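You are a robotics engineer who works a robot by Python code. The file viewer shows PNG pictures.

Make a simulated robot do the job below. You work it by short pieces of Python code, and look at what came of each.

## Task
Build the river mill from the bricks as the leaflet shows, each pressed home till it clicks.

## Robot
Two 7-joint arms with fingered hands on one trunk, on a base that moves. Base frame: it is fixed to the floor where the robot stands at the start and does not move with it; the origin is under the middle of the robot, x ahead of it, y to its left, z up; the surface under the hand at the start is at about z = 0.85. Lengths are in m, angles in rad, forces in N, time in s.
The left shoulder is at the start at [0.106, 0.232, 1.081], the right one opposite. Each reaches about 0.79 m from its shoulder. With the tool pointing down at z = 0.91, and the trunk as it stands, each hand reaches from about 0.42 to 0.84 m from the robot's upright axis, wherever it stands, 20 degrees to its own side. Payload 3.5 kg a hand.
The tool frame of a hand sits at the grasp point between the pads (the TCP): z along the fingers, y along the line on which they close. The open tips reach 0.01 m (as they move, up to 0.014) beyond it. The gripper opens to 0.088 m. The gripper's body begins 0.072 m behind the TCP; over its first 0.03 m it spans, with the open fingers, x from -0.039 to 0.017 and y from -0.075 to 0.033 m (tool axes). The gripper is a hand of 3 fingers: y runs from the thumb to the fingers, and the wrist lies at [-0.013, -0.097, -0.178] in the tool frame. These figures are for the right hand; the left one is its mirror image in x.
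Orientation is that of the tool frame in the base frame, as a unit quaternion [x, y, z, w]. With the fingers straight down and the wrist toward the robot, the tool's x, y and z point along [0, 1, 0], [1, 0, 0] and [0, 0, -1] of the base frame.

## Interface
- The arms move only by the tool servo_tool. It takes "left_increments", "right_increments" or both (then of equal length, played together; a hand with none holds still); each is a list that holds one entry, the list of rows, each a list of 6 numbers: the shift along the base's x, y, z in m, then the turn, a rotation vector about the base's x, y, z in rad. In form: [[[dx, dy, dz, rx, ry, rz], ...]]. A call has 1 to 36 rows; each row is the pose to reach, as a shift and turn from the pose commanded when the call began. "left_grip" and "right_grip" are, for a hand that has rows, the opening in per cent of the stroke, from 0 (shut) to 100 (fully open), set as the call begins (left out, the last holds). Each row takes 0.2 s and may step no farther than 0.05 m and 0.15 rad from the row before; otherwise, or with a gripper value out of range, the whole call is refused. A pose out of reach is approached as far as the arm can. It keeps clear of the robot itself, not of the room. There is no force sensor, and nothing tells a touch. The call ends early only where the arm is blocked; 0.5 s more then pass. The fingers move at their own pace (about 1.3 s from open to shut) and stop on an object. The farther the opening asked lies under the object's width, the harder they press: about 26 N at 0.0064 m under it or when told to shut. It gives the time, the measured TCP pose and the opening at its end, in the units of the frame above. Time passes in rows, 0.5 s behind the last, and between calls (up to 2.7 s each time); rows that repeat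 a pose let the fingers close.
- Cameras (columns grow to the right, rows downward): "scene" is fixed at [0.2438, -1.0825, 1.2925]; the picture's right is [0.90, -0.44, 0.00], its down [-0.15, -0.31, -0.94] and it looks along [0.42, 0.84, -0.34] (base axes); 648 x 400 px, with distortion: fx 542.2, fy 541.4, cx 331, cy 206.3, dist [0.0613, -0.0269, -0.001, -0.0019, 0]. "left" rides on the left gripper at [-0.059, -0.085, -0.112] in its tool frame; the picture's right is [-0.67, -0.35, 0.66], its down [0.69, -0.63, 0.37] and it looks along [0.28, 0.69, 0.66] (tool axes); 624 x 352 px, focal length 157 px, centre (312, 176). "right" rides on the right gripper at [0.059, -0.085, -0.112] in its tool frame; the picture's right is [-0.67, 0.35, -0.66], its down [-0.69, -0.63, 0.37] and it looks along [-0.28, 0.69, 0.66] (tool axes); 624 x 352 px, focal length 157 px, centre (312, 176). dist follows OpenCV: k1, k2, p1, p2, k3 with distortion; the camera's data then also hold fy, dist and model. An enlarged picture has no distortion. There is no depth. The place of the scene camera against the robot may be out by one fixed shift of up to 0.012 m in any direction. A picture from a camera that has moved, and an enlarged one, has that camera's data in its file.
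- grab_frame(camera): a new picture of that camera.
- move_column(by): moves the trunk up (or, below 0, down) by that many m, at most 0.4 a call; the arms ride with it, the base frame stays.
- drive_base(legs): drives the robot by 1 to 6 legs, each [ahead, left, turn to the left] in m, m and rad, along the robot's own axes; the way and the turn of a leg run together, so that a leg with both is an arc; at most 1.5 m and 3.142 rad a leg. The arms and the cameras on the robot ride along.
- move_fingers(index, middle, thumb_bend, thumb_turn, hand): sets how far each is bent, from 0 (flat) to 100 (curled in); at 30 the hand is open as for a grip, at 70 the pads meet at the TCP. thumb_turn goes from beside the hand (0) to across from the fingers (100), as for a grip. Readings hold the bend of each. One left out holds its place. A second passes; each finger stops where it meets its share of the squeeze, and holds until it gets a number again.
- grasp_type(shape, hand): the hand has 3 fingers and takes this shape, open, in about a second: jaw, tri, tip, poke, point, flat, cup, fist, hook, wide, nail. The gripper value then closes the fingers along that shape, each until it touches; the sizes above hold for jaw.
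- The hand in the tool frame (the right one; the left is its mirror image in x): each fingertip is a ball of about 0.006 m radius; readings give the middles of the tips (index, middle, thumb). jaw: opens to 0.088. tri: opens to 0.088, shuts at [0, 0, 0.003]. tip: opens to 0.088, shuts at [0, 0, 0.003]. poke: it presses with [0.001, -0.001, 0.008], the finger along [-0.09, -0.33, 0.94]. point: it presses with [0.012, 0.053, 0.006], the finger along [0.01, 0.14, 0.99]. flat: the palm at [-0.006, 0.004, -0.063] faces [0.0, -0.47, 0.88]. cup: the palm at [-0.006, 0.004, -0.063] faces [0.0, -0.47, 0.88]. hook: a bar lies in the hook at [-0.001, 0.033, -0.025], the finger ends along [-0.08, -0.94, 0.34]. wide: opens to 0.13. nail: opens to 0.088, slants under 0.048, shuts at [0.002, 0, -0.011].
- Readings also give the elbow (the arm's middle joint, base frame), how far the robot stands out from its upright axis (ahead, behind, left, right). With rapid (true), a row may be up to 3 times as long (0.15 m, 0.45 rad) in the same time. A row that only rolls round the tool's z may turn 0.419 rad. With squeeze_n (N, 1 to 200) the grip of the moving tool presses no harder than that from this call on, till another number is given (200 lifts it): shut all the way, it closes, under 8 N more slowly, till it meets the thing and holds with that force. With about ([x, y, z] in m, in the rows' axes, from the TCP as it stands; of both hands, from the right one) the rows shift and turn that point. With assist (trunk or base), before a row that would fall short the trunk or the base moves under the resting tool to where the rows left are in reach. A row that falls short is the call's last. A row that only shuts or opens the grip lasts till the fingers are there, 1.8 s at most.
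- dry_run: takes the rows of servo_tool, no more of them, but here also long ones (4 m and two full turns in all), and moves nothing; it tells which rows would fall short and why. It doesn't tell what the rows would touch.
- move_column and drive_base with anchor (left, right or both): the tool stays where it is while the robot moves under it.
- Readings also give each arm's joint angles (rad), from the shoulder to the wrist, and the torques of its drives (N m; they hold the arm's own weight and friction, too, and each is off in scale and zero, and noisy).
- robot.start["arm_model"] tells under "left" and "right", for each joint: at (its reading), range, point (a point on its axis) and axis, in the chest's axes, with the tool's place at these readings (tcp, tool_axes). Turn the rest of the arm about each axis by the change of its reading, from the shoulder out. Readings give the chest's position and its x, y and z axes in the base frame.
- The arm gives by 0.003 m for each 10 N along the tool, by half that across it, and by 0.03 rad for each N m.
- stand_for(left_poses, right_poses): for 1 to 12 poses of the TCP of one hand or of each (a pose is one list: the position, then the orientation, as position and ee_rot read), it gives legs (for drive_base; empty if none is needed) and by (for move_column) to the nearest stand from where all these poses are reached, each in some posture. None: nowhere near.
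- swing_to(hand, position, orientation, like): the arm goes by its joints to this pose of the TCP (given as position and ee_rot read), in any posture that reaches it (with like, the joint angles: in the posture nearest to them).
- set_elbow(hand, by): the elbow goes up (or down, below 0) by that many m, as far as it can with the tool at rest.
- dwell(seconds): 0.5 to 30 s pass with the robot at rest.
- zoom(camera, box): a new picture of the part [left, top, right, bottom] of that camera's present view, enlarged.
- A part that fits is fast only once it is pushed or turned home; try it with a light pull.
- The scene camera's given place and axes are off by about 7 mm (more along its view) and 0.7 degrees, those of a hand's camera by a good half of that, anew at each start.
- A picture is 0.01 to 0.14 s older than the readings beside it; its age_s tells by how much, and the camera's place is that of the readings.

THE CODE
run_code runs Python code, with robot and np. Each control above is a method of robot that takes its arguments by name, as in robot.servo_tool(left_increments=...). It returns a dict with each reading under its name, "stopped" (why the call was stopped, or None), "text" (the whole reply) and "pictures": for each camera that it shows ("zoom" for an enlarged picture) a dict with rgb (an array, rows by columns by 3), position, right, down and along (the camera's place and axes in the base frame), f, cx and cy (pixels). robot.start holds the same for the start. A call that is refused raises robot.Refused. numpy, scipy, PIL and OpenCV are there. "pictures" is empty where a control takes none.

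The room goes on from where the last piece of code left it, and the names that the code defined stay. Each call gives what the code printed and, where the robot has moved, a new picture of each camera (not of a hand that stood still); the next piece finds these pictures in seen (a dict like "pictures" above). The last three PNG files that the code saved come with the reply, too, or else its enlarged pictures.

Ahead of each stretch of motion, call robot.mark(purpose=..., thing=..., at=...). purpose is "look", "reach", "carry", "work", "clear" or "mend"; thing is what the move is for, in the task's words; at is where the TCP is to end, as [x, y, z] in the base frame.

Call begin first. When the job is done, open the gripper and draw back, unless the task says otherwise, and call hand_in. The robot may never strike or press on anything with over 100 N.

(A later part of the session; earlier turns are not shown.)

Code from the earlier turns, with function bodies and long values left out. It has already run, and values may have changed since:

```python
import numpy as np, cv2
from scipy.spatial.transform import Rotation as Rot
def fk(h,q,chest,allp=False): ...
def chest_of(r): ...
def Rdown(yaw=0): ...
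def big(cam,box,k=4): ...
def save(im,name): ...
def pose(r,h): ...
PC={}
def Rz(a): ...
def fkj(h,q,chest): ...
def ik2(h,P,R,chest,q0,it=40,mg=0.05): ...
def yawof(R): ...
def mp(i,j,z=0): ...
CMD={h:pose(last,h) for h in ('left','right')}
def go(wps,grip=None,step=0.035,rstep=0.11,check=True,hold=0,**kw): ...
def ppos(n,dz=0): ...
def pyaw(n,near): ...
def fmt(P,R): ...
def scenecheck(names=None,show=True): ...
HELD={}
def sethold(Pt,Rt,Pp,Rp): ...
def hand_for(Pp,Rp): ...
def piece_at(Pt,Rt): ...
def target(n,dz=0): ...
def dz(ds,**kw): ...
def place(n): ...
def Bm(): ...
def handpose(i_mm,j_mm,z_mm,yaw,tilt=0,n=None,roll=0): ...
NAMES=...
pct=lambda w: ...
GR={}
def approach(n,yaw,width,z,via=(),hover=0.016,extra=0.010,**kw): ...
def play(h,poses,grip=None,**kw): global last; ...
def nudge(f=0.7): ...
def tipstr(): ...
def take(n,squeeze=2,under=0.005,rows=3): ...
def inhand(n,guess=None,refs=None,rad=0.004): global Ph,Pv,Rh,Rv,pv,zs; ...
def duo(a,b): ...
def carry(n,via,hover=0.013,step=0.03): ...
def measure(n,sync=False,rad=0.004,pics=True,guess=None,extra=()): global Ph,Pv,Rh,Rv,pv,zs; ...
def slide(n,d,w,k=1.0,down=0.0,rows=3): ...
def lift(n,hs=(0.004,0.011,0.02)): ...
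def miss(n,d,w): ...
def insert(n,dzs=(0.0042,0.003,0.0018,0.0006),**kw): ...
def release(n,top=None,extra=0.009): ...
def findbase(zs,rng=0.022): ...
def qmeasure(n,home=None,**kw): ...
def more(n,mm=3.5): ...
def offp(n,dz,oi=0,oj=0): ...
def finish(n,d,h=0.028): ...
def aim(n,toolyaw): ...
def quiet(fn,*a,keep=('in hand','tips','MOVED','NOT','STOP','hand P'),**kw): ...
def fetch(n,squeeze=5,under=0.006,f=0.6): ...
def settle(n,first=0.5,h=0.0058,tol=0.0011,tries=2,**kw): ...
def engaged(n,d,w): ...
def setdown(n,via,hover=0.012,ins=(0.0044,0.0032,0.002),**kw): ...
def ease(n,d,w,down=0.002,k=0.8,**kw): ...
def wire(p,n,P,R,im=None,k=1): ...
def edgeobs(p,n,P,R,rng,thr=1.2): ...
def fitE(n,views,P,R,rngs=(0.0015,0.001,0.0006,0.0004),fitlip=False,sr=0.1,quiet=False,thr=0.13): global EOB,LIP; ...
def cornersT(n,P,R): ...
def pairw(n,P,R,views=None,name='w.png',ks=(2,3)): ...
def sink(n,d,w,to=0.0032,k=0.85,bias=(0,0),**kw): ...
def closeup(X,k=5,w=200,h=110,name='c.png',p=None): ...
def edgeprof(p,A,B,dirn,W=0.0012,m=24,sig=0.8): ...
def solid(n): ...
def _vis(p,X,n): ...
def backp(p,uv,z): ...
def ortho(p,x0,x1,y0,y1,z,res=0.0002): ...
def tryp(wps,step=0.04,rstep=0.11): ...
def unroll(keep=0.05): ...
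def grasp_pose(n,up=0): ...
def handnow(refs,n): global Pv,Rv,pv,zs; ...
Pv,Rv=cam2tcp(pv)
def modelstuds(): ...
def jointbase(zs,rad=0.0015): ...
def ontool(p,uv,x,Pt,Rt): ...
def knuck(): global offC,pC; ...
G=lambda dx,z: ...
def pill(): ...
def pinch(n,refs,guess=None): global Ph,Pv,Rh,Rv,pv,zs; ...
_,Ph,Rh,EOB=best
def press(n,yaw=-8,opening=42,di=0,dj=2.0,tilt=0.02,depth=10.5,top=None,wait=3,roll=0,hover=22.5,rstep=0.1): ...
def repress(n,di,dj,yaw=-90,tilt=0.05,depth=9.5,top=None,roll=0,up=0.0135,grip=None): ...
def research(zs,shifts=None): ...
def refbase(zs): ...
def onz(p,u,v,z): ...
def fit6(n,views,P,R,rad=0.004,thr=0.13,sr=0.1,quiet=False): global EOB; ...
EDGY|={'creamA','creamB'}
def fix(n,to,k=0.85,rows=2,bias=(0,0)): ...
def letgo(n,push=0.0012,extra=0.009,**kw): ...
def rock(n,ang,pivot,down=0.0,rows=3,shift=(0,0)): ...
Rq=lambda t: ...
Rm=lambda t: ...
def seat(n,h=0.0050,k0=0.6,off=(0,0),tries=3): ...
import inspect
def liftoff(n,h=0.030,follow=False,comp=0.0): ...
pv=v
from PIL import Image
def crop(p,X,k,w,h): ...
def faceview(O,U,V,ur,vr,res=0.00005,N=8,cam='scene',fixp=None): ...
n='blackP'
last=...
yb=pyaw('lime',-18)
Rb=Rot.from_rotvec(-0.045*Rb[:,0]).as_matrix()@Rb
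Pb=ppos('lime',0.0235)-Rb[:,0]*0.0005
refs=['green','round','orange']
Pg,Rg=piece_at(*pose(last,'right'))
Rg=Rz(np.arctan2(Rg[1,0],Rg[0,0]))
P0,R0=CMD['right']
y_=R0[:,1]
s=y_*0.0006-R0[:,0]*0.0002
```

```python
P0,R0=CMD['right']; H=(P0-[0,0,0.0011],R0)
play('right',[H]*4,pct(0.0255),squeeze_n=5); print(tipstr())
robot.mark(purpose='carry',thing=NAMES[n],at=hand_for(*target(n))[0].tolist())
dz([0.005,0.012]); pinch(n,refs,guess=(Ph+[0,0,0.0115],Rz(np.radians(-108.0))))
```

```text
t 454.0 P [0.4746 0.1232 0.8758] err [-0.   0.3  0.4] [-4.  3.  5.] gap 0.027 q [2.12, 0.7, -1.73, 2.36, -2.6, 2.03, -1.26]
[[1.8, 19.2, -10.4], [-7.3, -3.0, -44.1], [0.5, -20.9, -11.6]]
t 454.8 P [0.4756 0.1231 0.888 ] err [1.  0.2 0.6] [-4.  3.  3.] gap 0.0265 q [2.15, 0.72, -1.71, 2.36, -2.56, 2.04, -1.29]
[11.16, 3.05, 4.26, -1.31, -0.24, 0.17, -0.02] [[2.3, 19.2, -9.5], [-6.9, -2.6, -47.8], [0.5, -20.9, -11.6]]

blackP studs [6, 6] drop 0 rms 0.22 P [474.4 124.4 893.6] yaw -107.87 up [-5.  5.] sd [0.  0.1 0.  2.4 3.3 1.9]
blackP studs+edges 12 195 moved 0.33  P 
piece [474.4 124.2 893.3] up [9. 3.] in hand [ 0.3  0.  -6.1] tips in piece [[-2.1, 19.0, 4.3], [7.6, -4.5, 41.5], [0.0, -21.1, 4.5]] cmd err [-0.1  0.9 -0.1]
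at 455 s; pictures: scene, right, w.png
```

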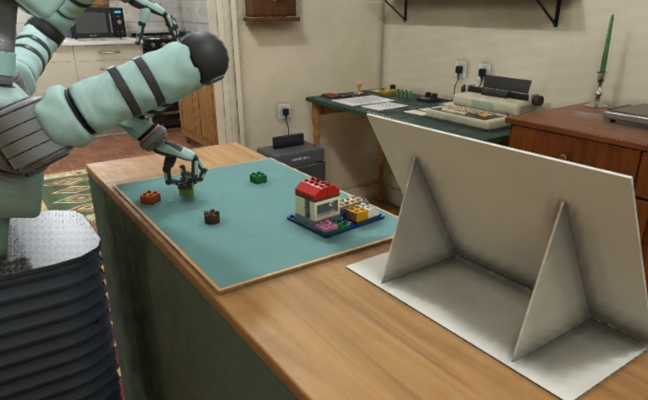

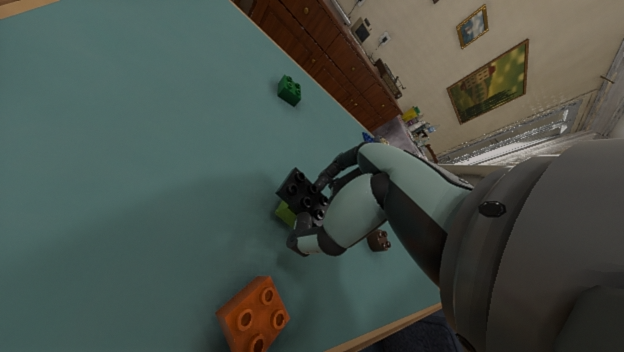

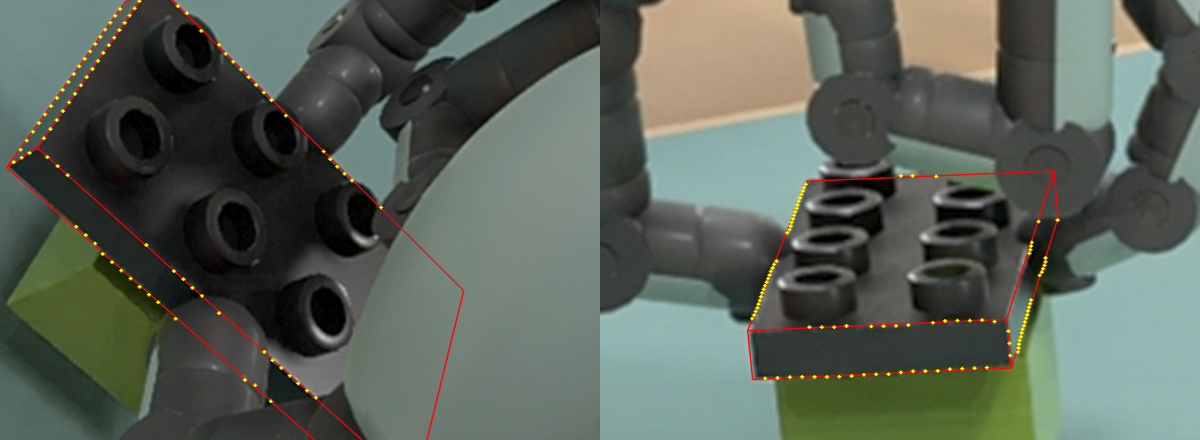

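```python
Hf=offp(n,0.011,0,0); Rq_=lambda t:Rot.from_rotvec(t*Rot.from_matrix(Hf[1]@CMD['right'][1].T).as_rotvec()).as_matrix()@CMD['right'][1]
print(Hf[0],np.degrees(yawof(Hf[1])))
r=go([(np.array([0.50,0.085,0.915]),Rq_(0.15)),(np.array([0.62,-0.07,0.968]),Rq_(0.75)),offp(n,0.026,-0.004,0.006),Hf],step=0.032,rstep=0.09)
if r and not r.get('bad'): d,w=qmeasure(n)
```

```text
[ 0.67570622 -0.15135174  0.95263236] 13.919206031883935
t 458.7 P [ 0.6767 -0.1488  0.9508] err [ 1.   2.6 -1.8] [-7. -7.  2.] gap 0.0265 q [1.96, 1.72, -1.76, 1.89, -1.92, 0.9, -2.79]
cmd err [ 1.   1.7 -2.5] [-4. -5. -1.] | in hand [ 0.7 -0.3 -6.2] tips [[19.3, 1.7, 4.2], [-4.4, -7.7, 41.4], [-20.9, -0.4, 4.3]] | >> blackP off target (i,j,up) mm [1.1  1.87 8.57] turn mrad [ 10. -11.   3.] | blackP studs [6, 6] drop 0 rms 0.25 | blackP studs+edges 12 207 moved 0.17
at 459 s; pictures: scene, right, m.png
```

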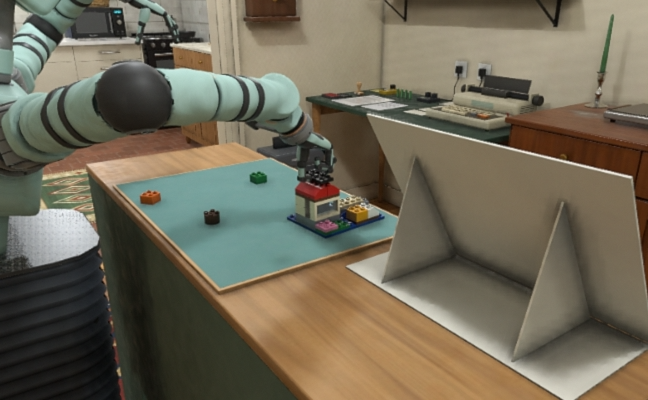

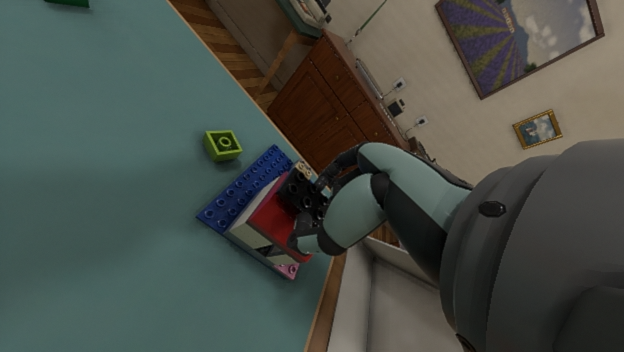

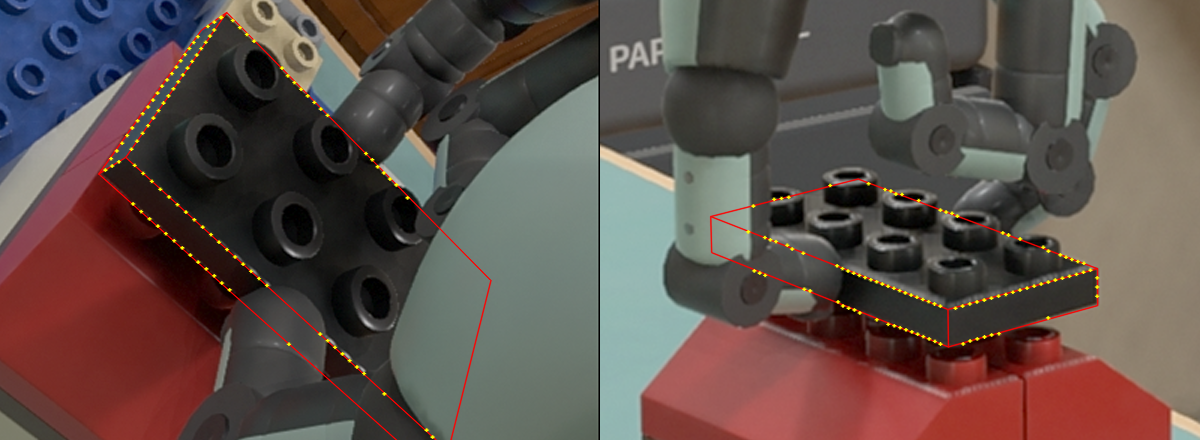

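```python
d,w=seat(n,h=0.0050,k0=0.75)
```

```text
t 459.4 P [ 0.6751 -0.1513  0.9468] err [-0.9  0.5  0.3] [-1. -4.  4.] gap 0.0265 q [1.96, 1.72, -1.76, 1.89, -1.93, 0.9, -2.79]
cmd err [-0.2 -1.1  0. ] [ 1. -3.  2.] | in hand [ 0.8 -0.2 -6.2] tips [[19.2, 1.7, 4.1], [-4.1, -7.4, 41.5], [-20.9, -0.3, 4.5]] | >> blackP off target (i,j,up) mm [-0.4  -0.97  4.99] turn mrad [ 2. -3.  4.] | blackP studs [6, 5] drop 1 rms 0.31 | blackP studs+edges 12 225 moved 0.15 
t 460.2 P [ 0.6753 -0.1517  0.9467] err [-0.9 -0.7  1.3] [-1. -4.  8.] gap 0.0264 q [1.96, 1.72, -1.76, 1.89, -1.93, 0.9, -2.79]
cmd err [-0.6 -1.2  0.6] [ 0. -3.  6.] | in hand [ 0.6 -0.5 -6. ] tips [[19.3, -0.0, 5.5], [-3.8, -7.2, 41.7], [-20.2, 0.3, 4.3]] | >> blackP off target (i,j,up) mm [-0.83 -0.32  4.28] turn mrad [  3. -29. -11.] | blackP studs [6, 8] drop 0 rms 0.31 | blackP studs+edges 14 235 moved 0.18 
t 460.8 P [ 0.676  -0.1516  0.9455] err [-0.1  0.1 -0.6] [ 0.  1. -9.] gap 0.0264 q [1.96, 1.7, -1.76, 1.86, -1.9, 0.94, -2.83]
cmd err [ 0.2 -0.4 -0.7] [  0.   2. -12.] | in hand [ 1.2 -0.6 -6. ] tips [[18.5, -0.2, 5.7], [-2.5, -7.7, 41.8], [-20.2, 0.9, 4.4]] | >> blackP off target (i,j,up) mm [0.03 0.14 3.72] turn mrad [  4. -10.  -0.] | blackP studs [6, 7] drop 0 rms 0.21 | blackP studs+edges 11 233 moved 0.22 
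ENGAGED
at 461 s; pictures: scene, right, m.png
```

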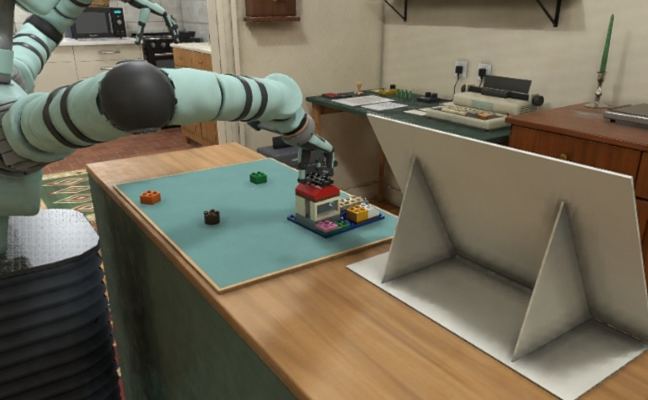

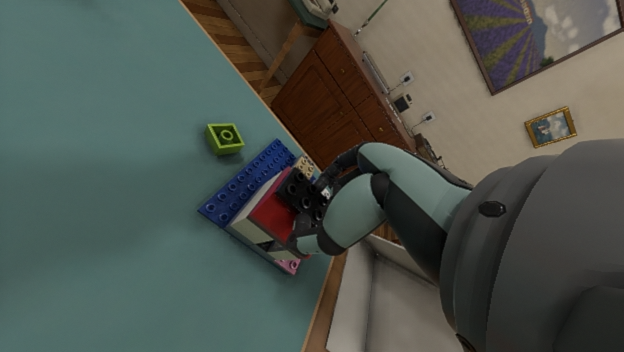

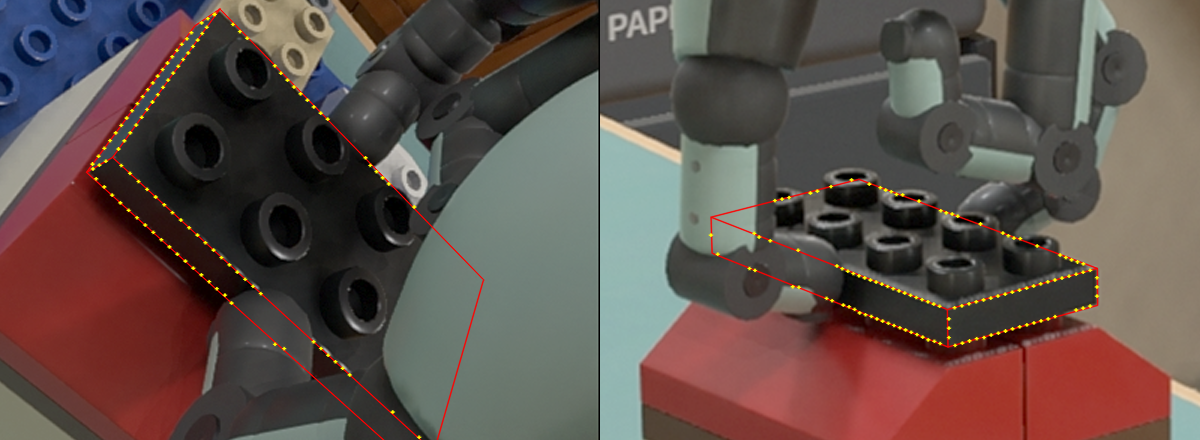

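```python
P0,R0=CMD['right']; play('right',[(P0-[0,0,0.0007],R0)])
robot.mark(purpose='work',thing=NAMES[n],at=handpose(1.6,0,18,-98,0,n)[0].tolist())
P0,R0=CMD['right']; I=Bm()[:,0]*0.0005
ps=[(P0,R0),(P0+I,R0),(P0+I+[0,0,0.003],R0),(P0+I+[0,0,0.010],R0),(P0+I+[0,0,0.018],R0)]
ps+=[(P0+I+[0,0,h_],Rz(-a_)@R0) for h_,a_ in ((0.026,0.08),(0.032,0.21),(0.036,0.35),(0.038,0.49),(0.038,0.63),(0.038,0.75))]
play('right',ps,pct(0.040),squeeze_n=200)
d,w=qmeasure(n,home=0.0034)
```

```text
t 461.0 P [ 0.6761 -0.1516  0.9455] err [-0.   0.1  0.1] [ 0.  1. -9.] gap 0.0264 q [1.96, 1.7, -1.76, 1.86, -1.9, 0.94, -2.83]
t 464.5 P [ 0.6757 -0.1521  0.9839] err [-0.9 -0.6  0.5] [ 3. -3. -6.] gap 0.0399 q [2.17, 1.56, -1.84, 1.89, -2.35, 1.57, -2.15]
BASE MOVED [ 0.2 -0.2  0.   1.6] 24 | cmd err [-0.8  0.1  0.5] [ 2.  0. -7.] | in hand [ 0.3 -0.8 32.5] tips [[19.6, -16.9, 44.2], [-7.2, -2.0, 71.9], [-17.9, 17.5, 44.6]] | >> blackP off target (i,j,up) mm [-0.16  0.22  3.7 ] turn mrad [  2. -12.   1.] | blackP studs [8, 8] drop 0 rms 0.44 | blackP studs+edges 16 247 moved 0.23
at 465 s; pictures: scene, right, m.png
```

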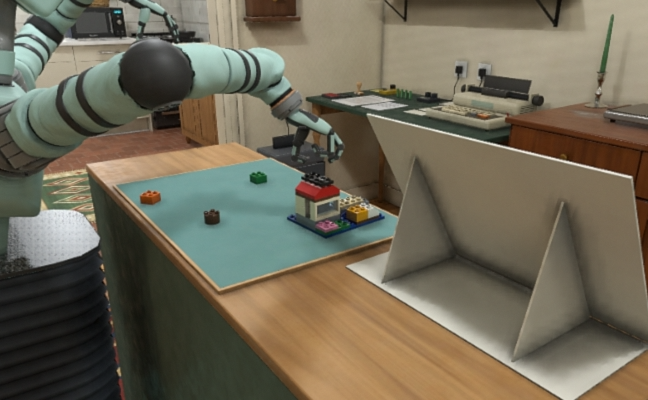

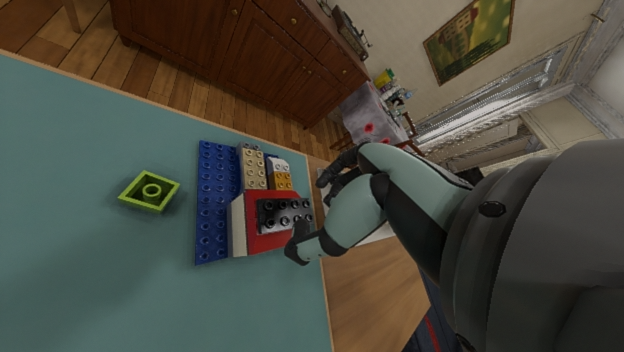

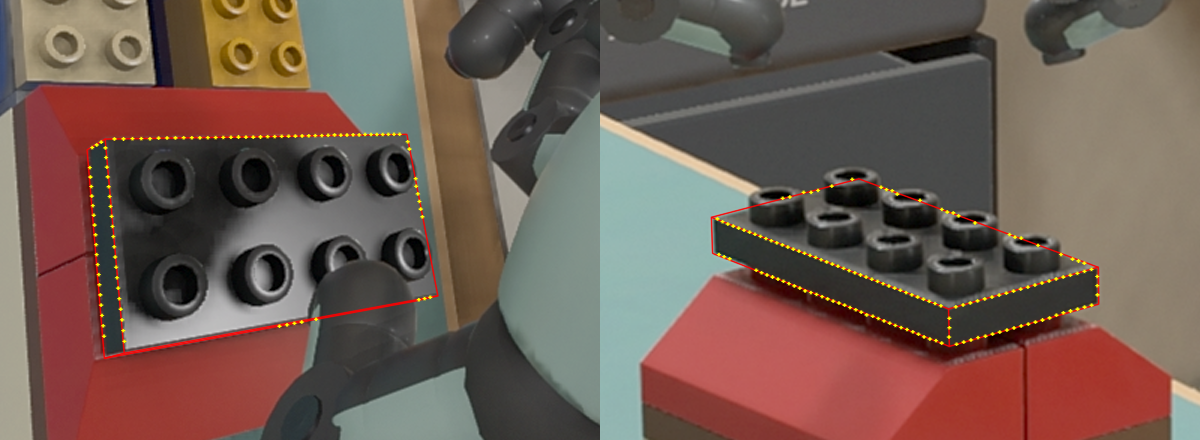

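```python
last=robot.grasp_type(shape='jaw',hand='right')
nudge(0.6); d,w=press(n,yaw=-98,opening=42,di=1.6,dj=0,tilt=0.025,roll=0.03,depth=10.5,wait=5,hover=27,rstep=0.13)
```

```text
t 469.2 P [ 0.6762 -0.1499  0.9679] err [-1.   1.1 12.3] [12. -6.  1.] gap 0.0384 q [2.15, 1.24, -1.92, 1.59, -2.42, 2.16, -1.61]
torque q1 -0.52
cmd err [-0.5  2.8 11.9] [ 8. -5.  0.] | in hand [-2.   2.4 19.9] tips [[2.9, -22.7, 17.6], [-10.7, -20.8, 17.5], [6.1, 27.2, 17.7]] | >> blackP off target (i,j,up) mm [ 0.07  0.31 -0.11] turn mrad [-2. -1.  1.] | blackP studs [5, 2] drop 0 rms 0.39 | blackP studs+edges 7 264 moved 0.09 
tips [[2.9, -22.7, 17.6], [-10.7, -20.8, 17.5], [6.1, 27.2, 17.7]]
at 469 s; pictures: scene, right, m.png
```

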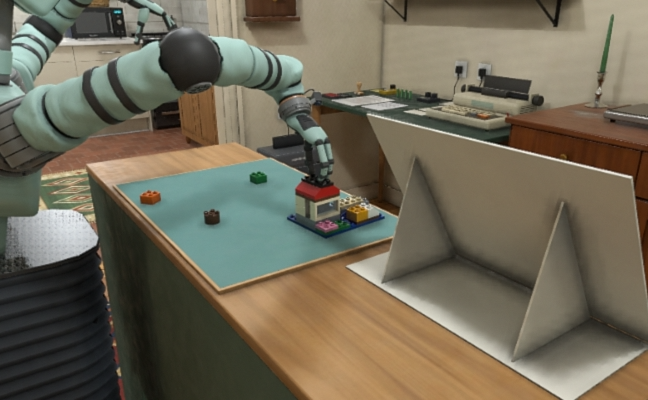

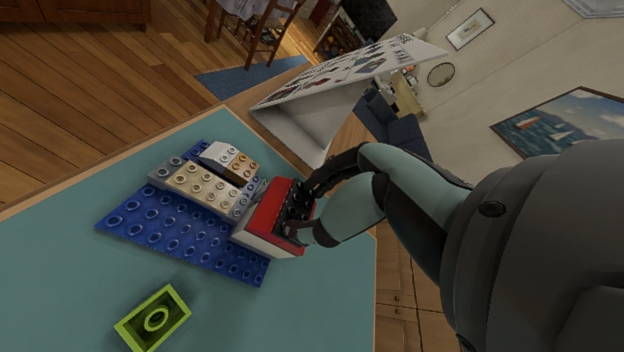

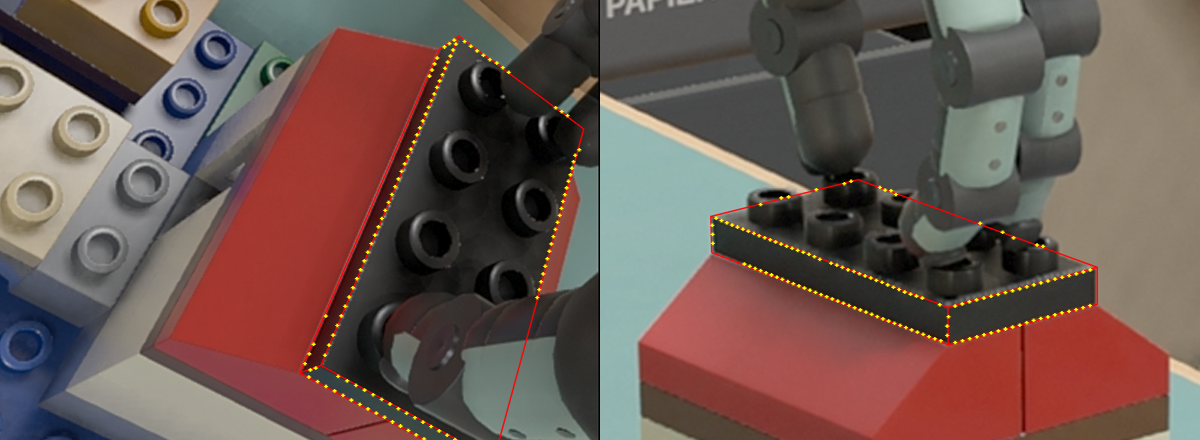

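```python
ok=liftoff(n,h=0.036,comp=0.7)
B_=Bm(); O=mp(2,2,0.0832)+B_[:,1]*0.0001
im,us,vs=faceview(O,B_[:,0],B_[:,2],(-0.030,0.030),(-0.008,0.014),N=6)
Image.fromarray(np.clip(im*1.4,0,255).astype(np.uint8)).save('c.png')
```

```text
t 471.1 P [ 0.6764 -0.1499  0.9914] err [-0.4 -0.8 -0.2] [5. 3. 3.] gap 0.0368 q [2.23, 1.24, -1.95, 1.58, -2.42, 2.22, -1.67]
cmd err [-1.   0.6 -1.1] [2. 3. 0.] | in hand [-1.6  1.5 42.8] tips [[1.9, -22.9, 40.6], [-10.8, -19.9, 39.4], [4.0, 28.3, 39.2]] | >> blackP off target (i,j,up) mm [ 0.1   0.46 -0.03] turn mrad [ 1. -3.  0.] | blackP studs [6, 8] drop 0 rms 0.37 | blackP studs+edges 14 262 moved 0.13 
NOT HOME
at 471 s; pictures: scene, right, m.png, c.png
```

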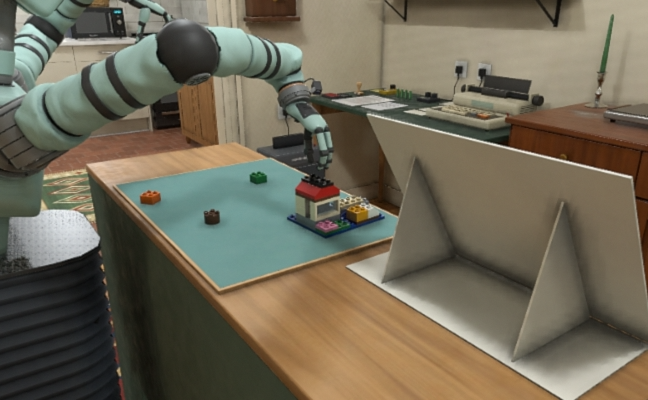

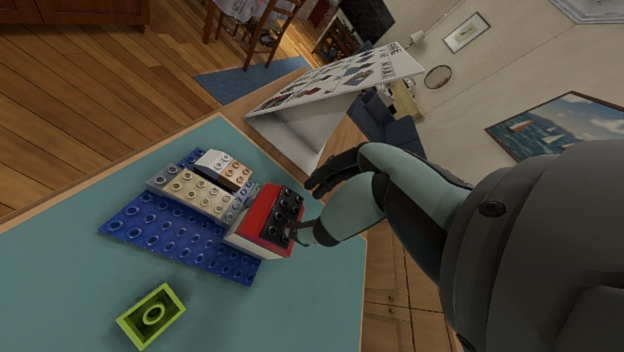

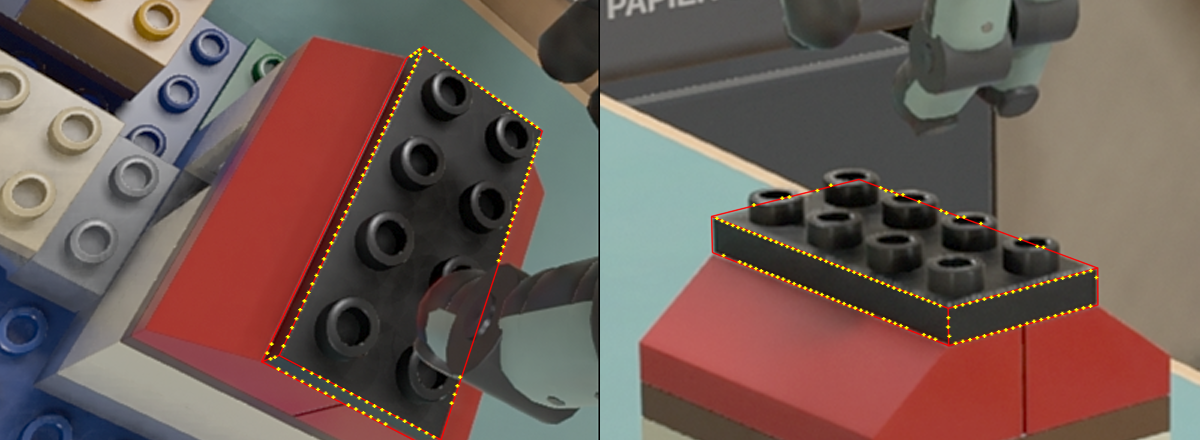

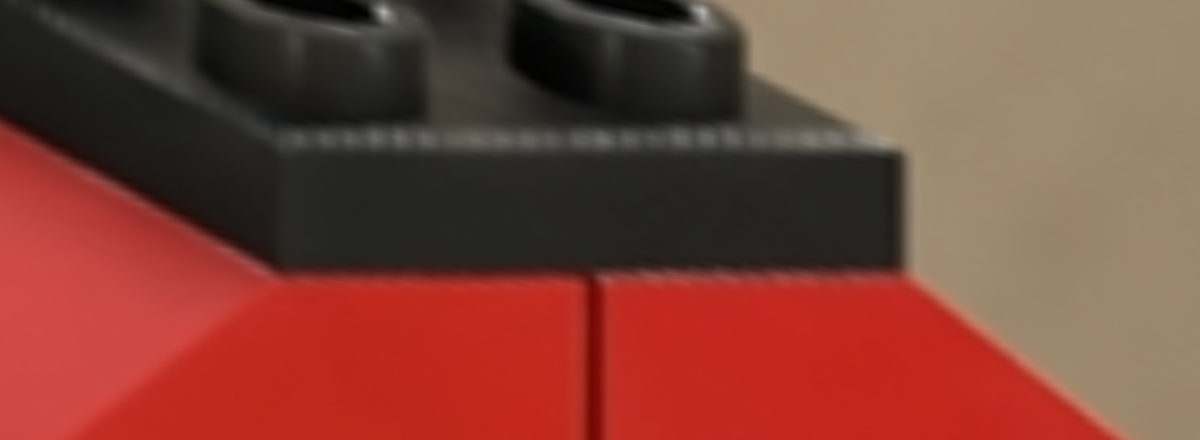

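```python
place('blackP')
v=big('right',[100,265,205,352],5)
for k in ('position','right','down','along'): v[k]=pv[k]
zt=0.8581+0.0237
c0=backp(v,np.array([(152-100)*5,(315-265)*5]),zt); print(c0)
c0=np.ravel(c0)
a=ortho(v,c0[0]-0.03,c0[0]+0.03,c0[1]-0.03,c0[1]+0.03,zt,res=0.0001); save(a,'c.png'); print(a.shape)
old=PC['lime']['pose'].copy()
PC['lime']['pose'][:2]=c0[:2]
scenecheck(names=['orange','round','green'],show=False)
```

```text
[ 0.69775742 -0.03860345  0.8818    ]
(601, 600, 3)
{'orange': (4, [0.1, 0.4]), 'round': (4, [-0.1, 0.1]), 'green': (4, [0.1, 0.2])}
at 471 s; pictures: c.png
```

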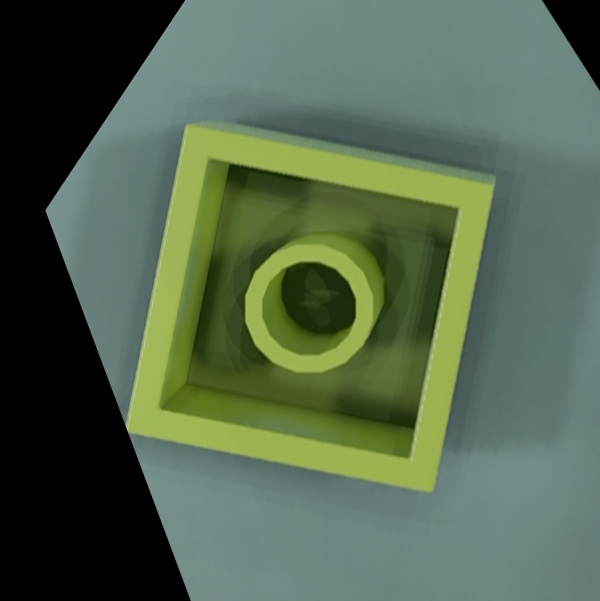

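```python
LIME0=dict(P=np.array([0.6970,-0.0397,0.8581]),yaw=-10.9)
PC['lime']['pose']=np.array([0.6970,-0.0397,0.8581,np.radians(-10.9)])
am=robot.start['arm_model']['right']
print(type(am), am.keys() if isinstance(am,dict) else len(am))
J=am['joints'] if 'joints' in am else None
print(str(am)[:1500])
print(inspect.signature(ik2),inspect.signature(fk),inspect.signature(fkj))
ch=chest_of(last); print(ch); print(last['right_elbow'] if 'right_elbow' in last else [k for k in last])
```

```text
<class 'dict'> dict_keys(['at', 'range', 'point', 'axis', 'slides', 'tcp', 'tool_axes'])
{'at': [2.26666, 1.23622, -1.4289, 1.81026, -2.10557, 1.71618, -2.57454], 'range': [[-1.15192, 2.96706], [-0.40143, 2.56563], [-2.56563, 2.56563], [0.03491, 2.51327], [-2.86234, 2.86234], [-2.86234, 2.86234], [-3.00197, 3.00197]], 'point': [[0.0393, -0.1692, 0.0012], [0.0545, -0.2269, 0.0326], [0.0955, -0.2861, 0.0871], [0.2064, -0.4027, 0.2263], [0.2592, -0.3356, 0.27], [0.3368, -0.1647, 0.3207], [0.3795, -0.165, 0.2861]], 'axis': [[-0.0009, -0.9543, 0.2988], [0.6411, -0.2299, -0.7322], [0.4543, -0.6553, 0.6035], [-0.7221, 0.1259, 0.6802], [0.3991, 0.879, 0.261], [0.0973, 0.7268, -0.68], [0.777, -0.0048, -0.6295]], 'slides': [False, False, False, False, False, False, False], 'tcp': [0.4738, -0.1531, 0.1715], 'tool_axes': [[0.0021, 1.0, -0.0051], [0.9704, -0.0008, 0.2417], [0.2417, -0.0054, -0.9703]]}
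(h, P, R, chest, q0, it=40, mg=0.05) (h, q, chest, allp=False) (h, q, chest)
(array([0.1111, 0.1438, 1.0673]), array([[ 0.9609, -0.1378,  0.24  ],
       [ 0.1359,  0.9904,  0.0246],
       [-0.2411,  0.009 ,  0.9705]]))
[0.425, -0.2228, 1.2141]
at 471 s; pictures: none, as the robot has not moved
```

```python
n='orange'; print(GR['yellow'],GR['creamB'],GR['greyA'])
r=approach(n,-44,0.032,0.016,via=[(np.array([0.61,-0.08,0.985]),-76),(np.array([0.45,0.09,0.94]),-52)],extra=0.010,dx=0.0013,dy=0.0004)
```

```text
{'yaw': -76, 'width': 0.032, 'z': 0.016, 'extra': 0.009, 'dx': 0.003} {'yaw': -13, 'width': 0.064, 'z': 0.016, 'extra': 0.011, 'dx': 0.0022, 'dy': 0.0004} {'yaw': -8, 'width': 0.064, 'z': 0.016, 'extra': 0.011}
t 474.2 P [0.3971 0.1401 0.8905] err [0.6 0.5 0.4] [1. 3. 2.] gap 0.0395 q [2.13, 0.47, -1.56, 2.28, -2.3, 2.3, -0.87]
at 474 s; pictures: scene, right
```

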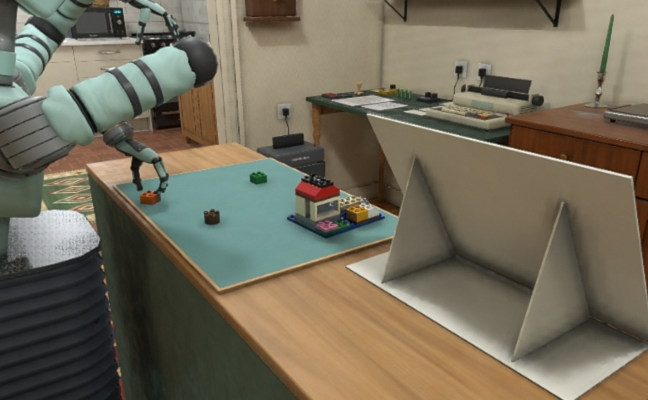

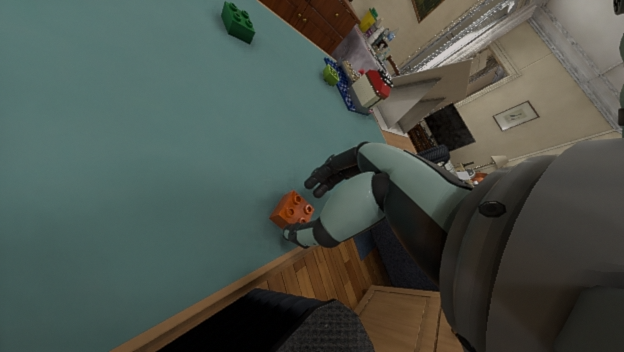

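```python
handnow([n],n); print(fmt(Pv,Rv),tipstr())
pairw(n,ppos(n),Rz(PC[n]['pose'][3]),ks=(2,4))
```

```text
cmd err [ 0.8  0.1 -0.1] tips vs piece [[6.8, 26.7, -28.3], [-6.6, 27.1, -28.1], [1.3, -25.7, -28.8]]
P [397.3 139.7 890. ] yaw -44.49 tilt mrad [0.9 1.8] [[4.9, 25.8, 3.5], [-8.5, 26.2, 3.7], [-0.6, -26.6, 3.1]]
at 474 s; pictures: w.png
```

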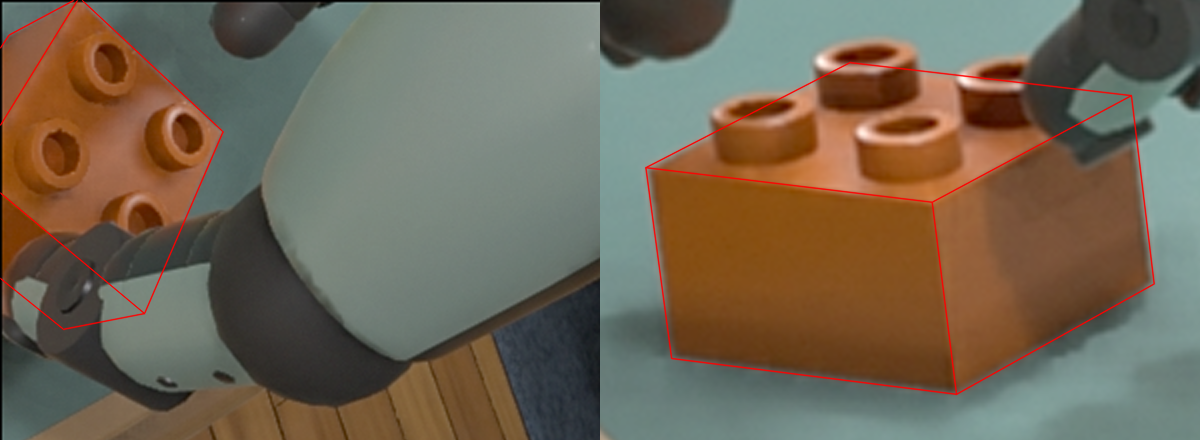

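```python
nudge(0.6); r=take(n,squeeze=5,under=0.006)
handnow([n],n); sethold(Pv,Rv,ppos(n),Rz(PC[n]['pose'][3])); aim(n,-90); print(HELD['p']*1000)
robot.mark(purpose='carry',thing=NAMES[n],at=hand_for(*target(n))[0].tolist())
dz([0.004,0.011,0.02]); pinch(n,['green'],guess=(ppos(n,0.0195),Rz(PC[n]['pose'][3])))
```

```text
t 475.2 P [0.3964 0.1394 0.8737] err [-0.1 -0.2 -0.4] [2. 5. 2.] gap 0.0395 q [2.1, 0.45, -1.59, 2.28, -2.33, 2.28, -0.83]
t 476.4 P [0.3964 0.1394 0.8739] err [-0.1 -0.2 -0.2] [2. 5. 2.] gap 0.0283 q [2.1, 0.45, -1.59, 2.28, -2.33, 2.28, -0.83]
tips [[5.2, 19.4, 3.6], [-8.6, 20.2, 3.0], [-0.5, -21.2, 2.1]]

cmd err [-1.   1.1 -1. ] tips vs piece [[6.6, 18.3, -11.4], [-7.2, 19.1, -12.0], [0.9, -22.3, -13.0]]
aim (2, 5, 0.0896, 180) off 0.1
[-1.42607351  1.15740169 15.04095334]
t 477.4 P [0.396  0.1387 0.893 ] err [-0.5 -0.9 -1.1] [3. 3. 2.] gap 0.0282 q [2.14, 0.48, -1.56, 2.29, -2.29, 2.3, -0.86]
[10.68, 4.04, 4.5, -0.79, 0.05, 0.32, -0.05] [[5.2, 19.4, 3.6], [-8.6, 20.2, 3.0], [-0.5, -21.2, 2.1]]

orange studs [3, 4] drop 0 rms 1.49 P [393.3 138.2 878.2] yaw -135.52 up [47. 10.] sd [0.2 0.2 0.  5.1 5.9 7.6]
piece [393.3 138.2 878.2] up [40. 27.] in hand [-1.6  0.6 14.7] tips in piece [[-6.7, 18.4, 11.9], [7.1, 19.4, 11.9], [-0.2, -22.1, 12.2]] cmd err [-2.5  0.2 -1.2]
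at 477 s; pictures: scene, right, w.png
```

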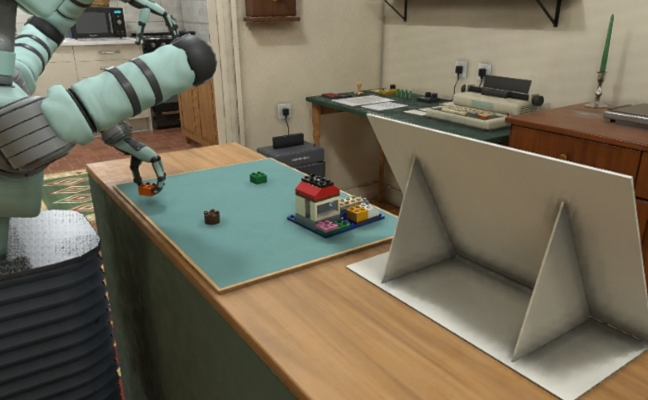

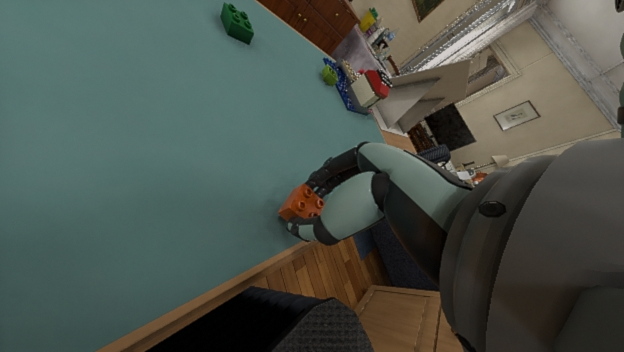

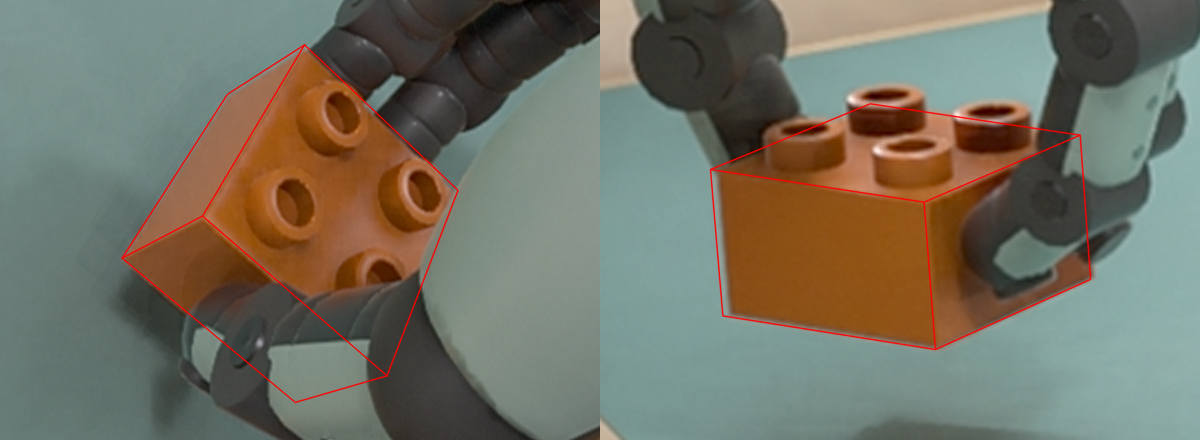

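```python
sethold(Pv,Rv,Ph,Rz(PC[n]['pose'][3])); HELD['p']=np.array([-0.0015,0.0008,0.0149]); EDGY.add(n)
Hf=offp(n,0.012); print(Hf[0],np.degrees(yawof(Hf[1])))
r=go([(np.array([0.44,0.10,0.94]),-49),(np.array([0.61,-0.07,0.995]),-71),offp(n,0.026,-0.002,0.002),Hf],step=0.035,rstep=0.09)
if r and not r.get('bad'): d,w=qmeasure(n)
```

```text
[ 0.67312326 -0.13477462  0.98103552] -76.43937983466479
t 480.8 P [ 0.671  -0.1343  0.9804] err [-2.1  0.5 -0.6] [ 5. -1.  2.] gap 0.0254 q [2.24, 1.25, -1.96, 1.65, -2.36, 2.12, -1.68]
cmd err [-1.9  1.6 -0.6] [2. 2. 0.] | in hand [-2.   0.3 15.4] tips [[5.8, -19.4, 12.1], [-6.6, -20.0, 12.3], [1.6, 20.9, 12.4]] | >> orange off target (i,j,up) mm [-2.02  2.56 10.97] turn mrad [-10.  28. -13.] | orange studs [3, 3] drop 0 rms 0.19 | orange studs+edges 6 190 moved 0.12
at 481 s; pictures: scene, right, m.png
```

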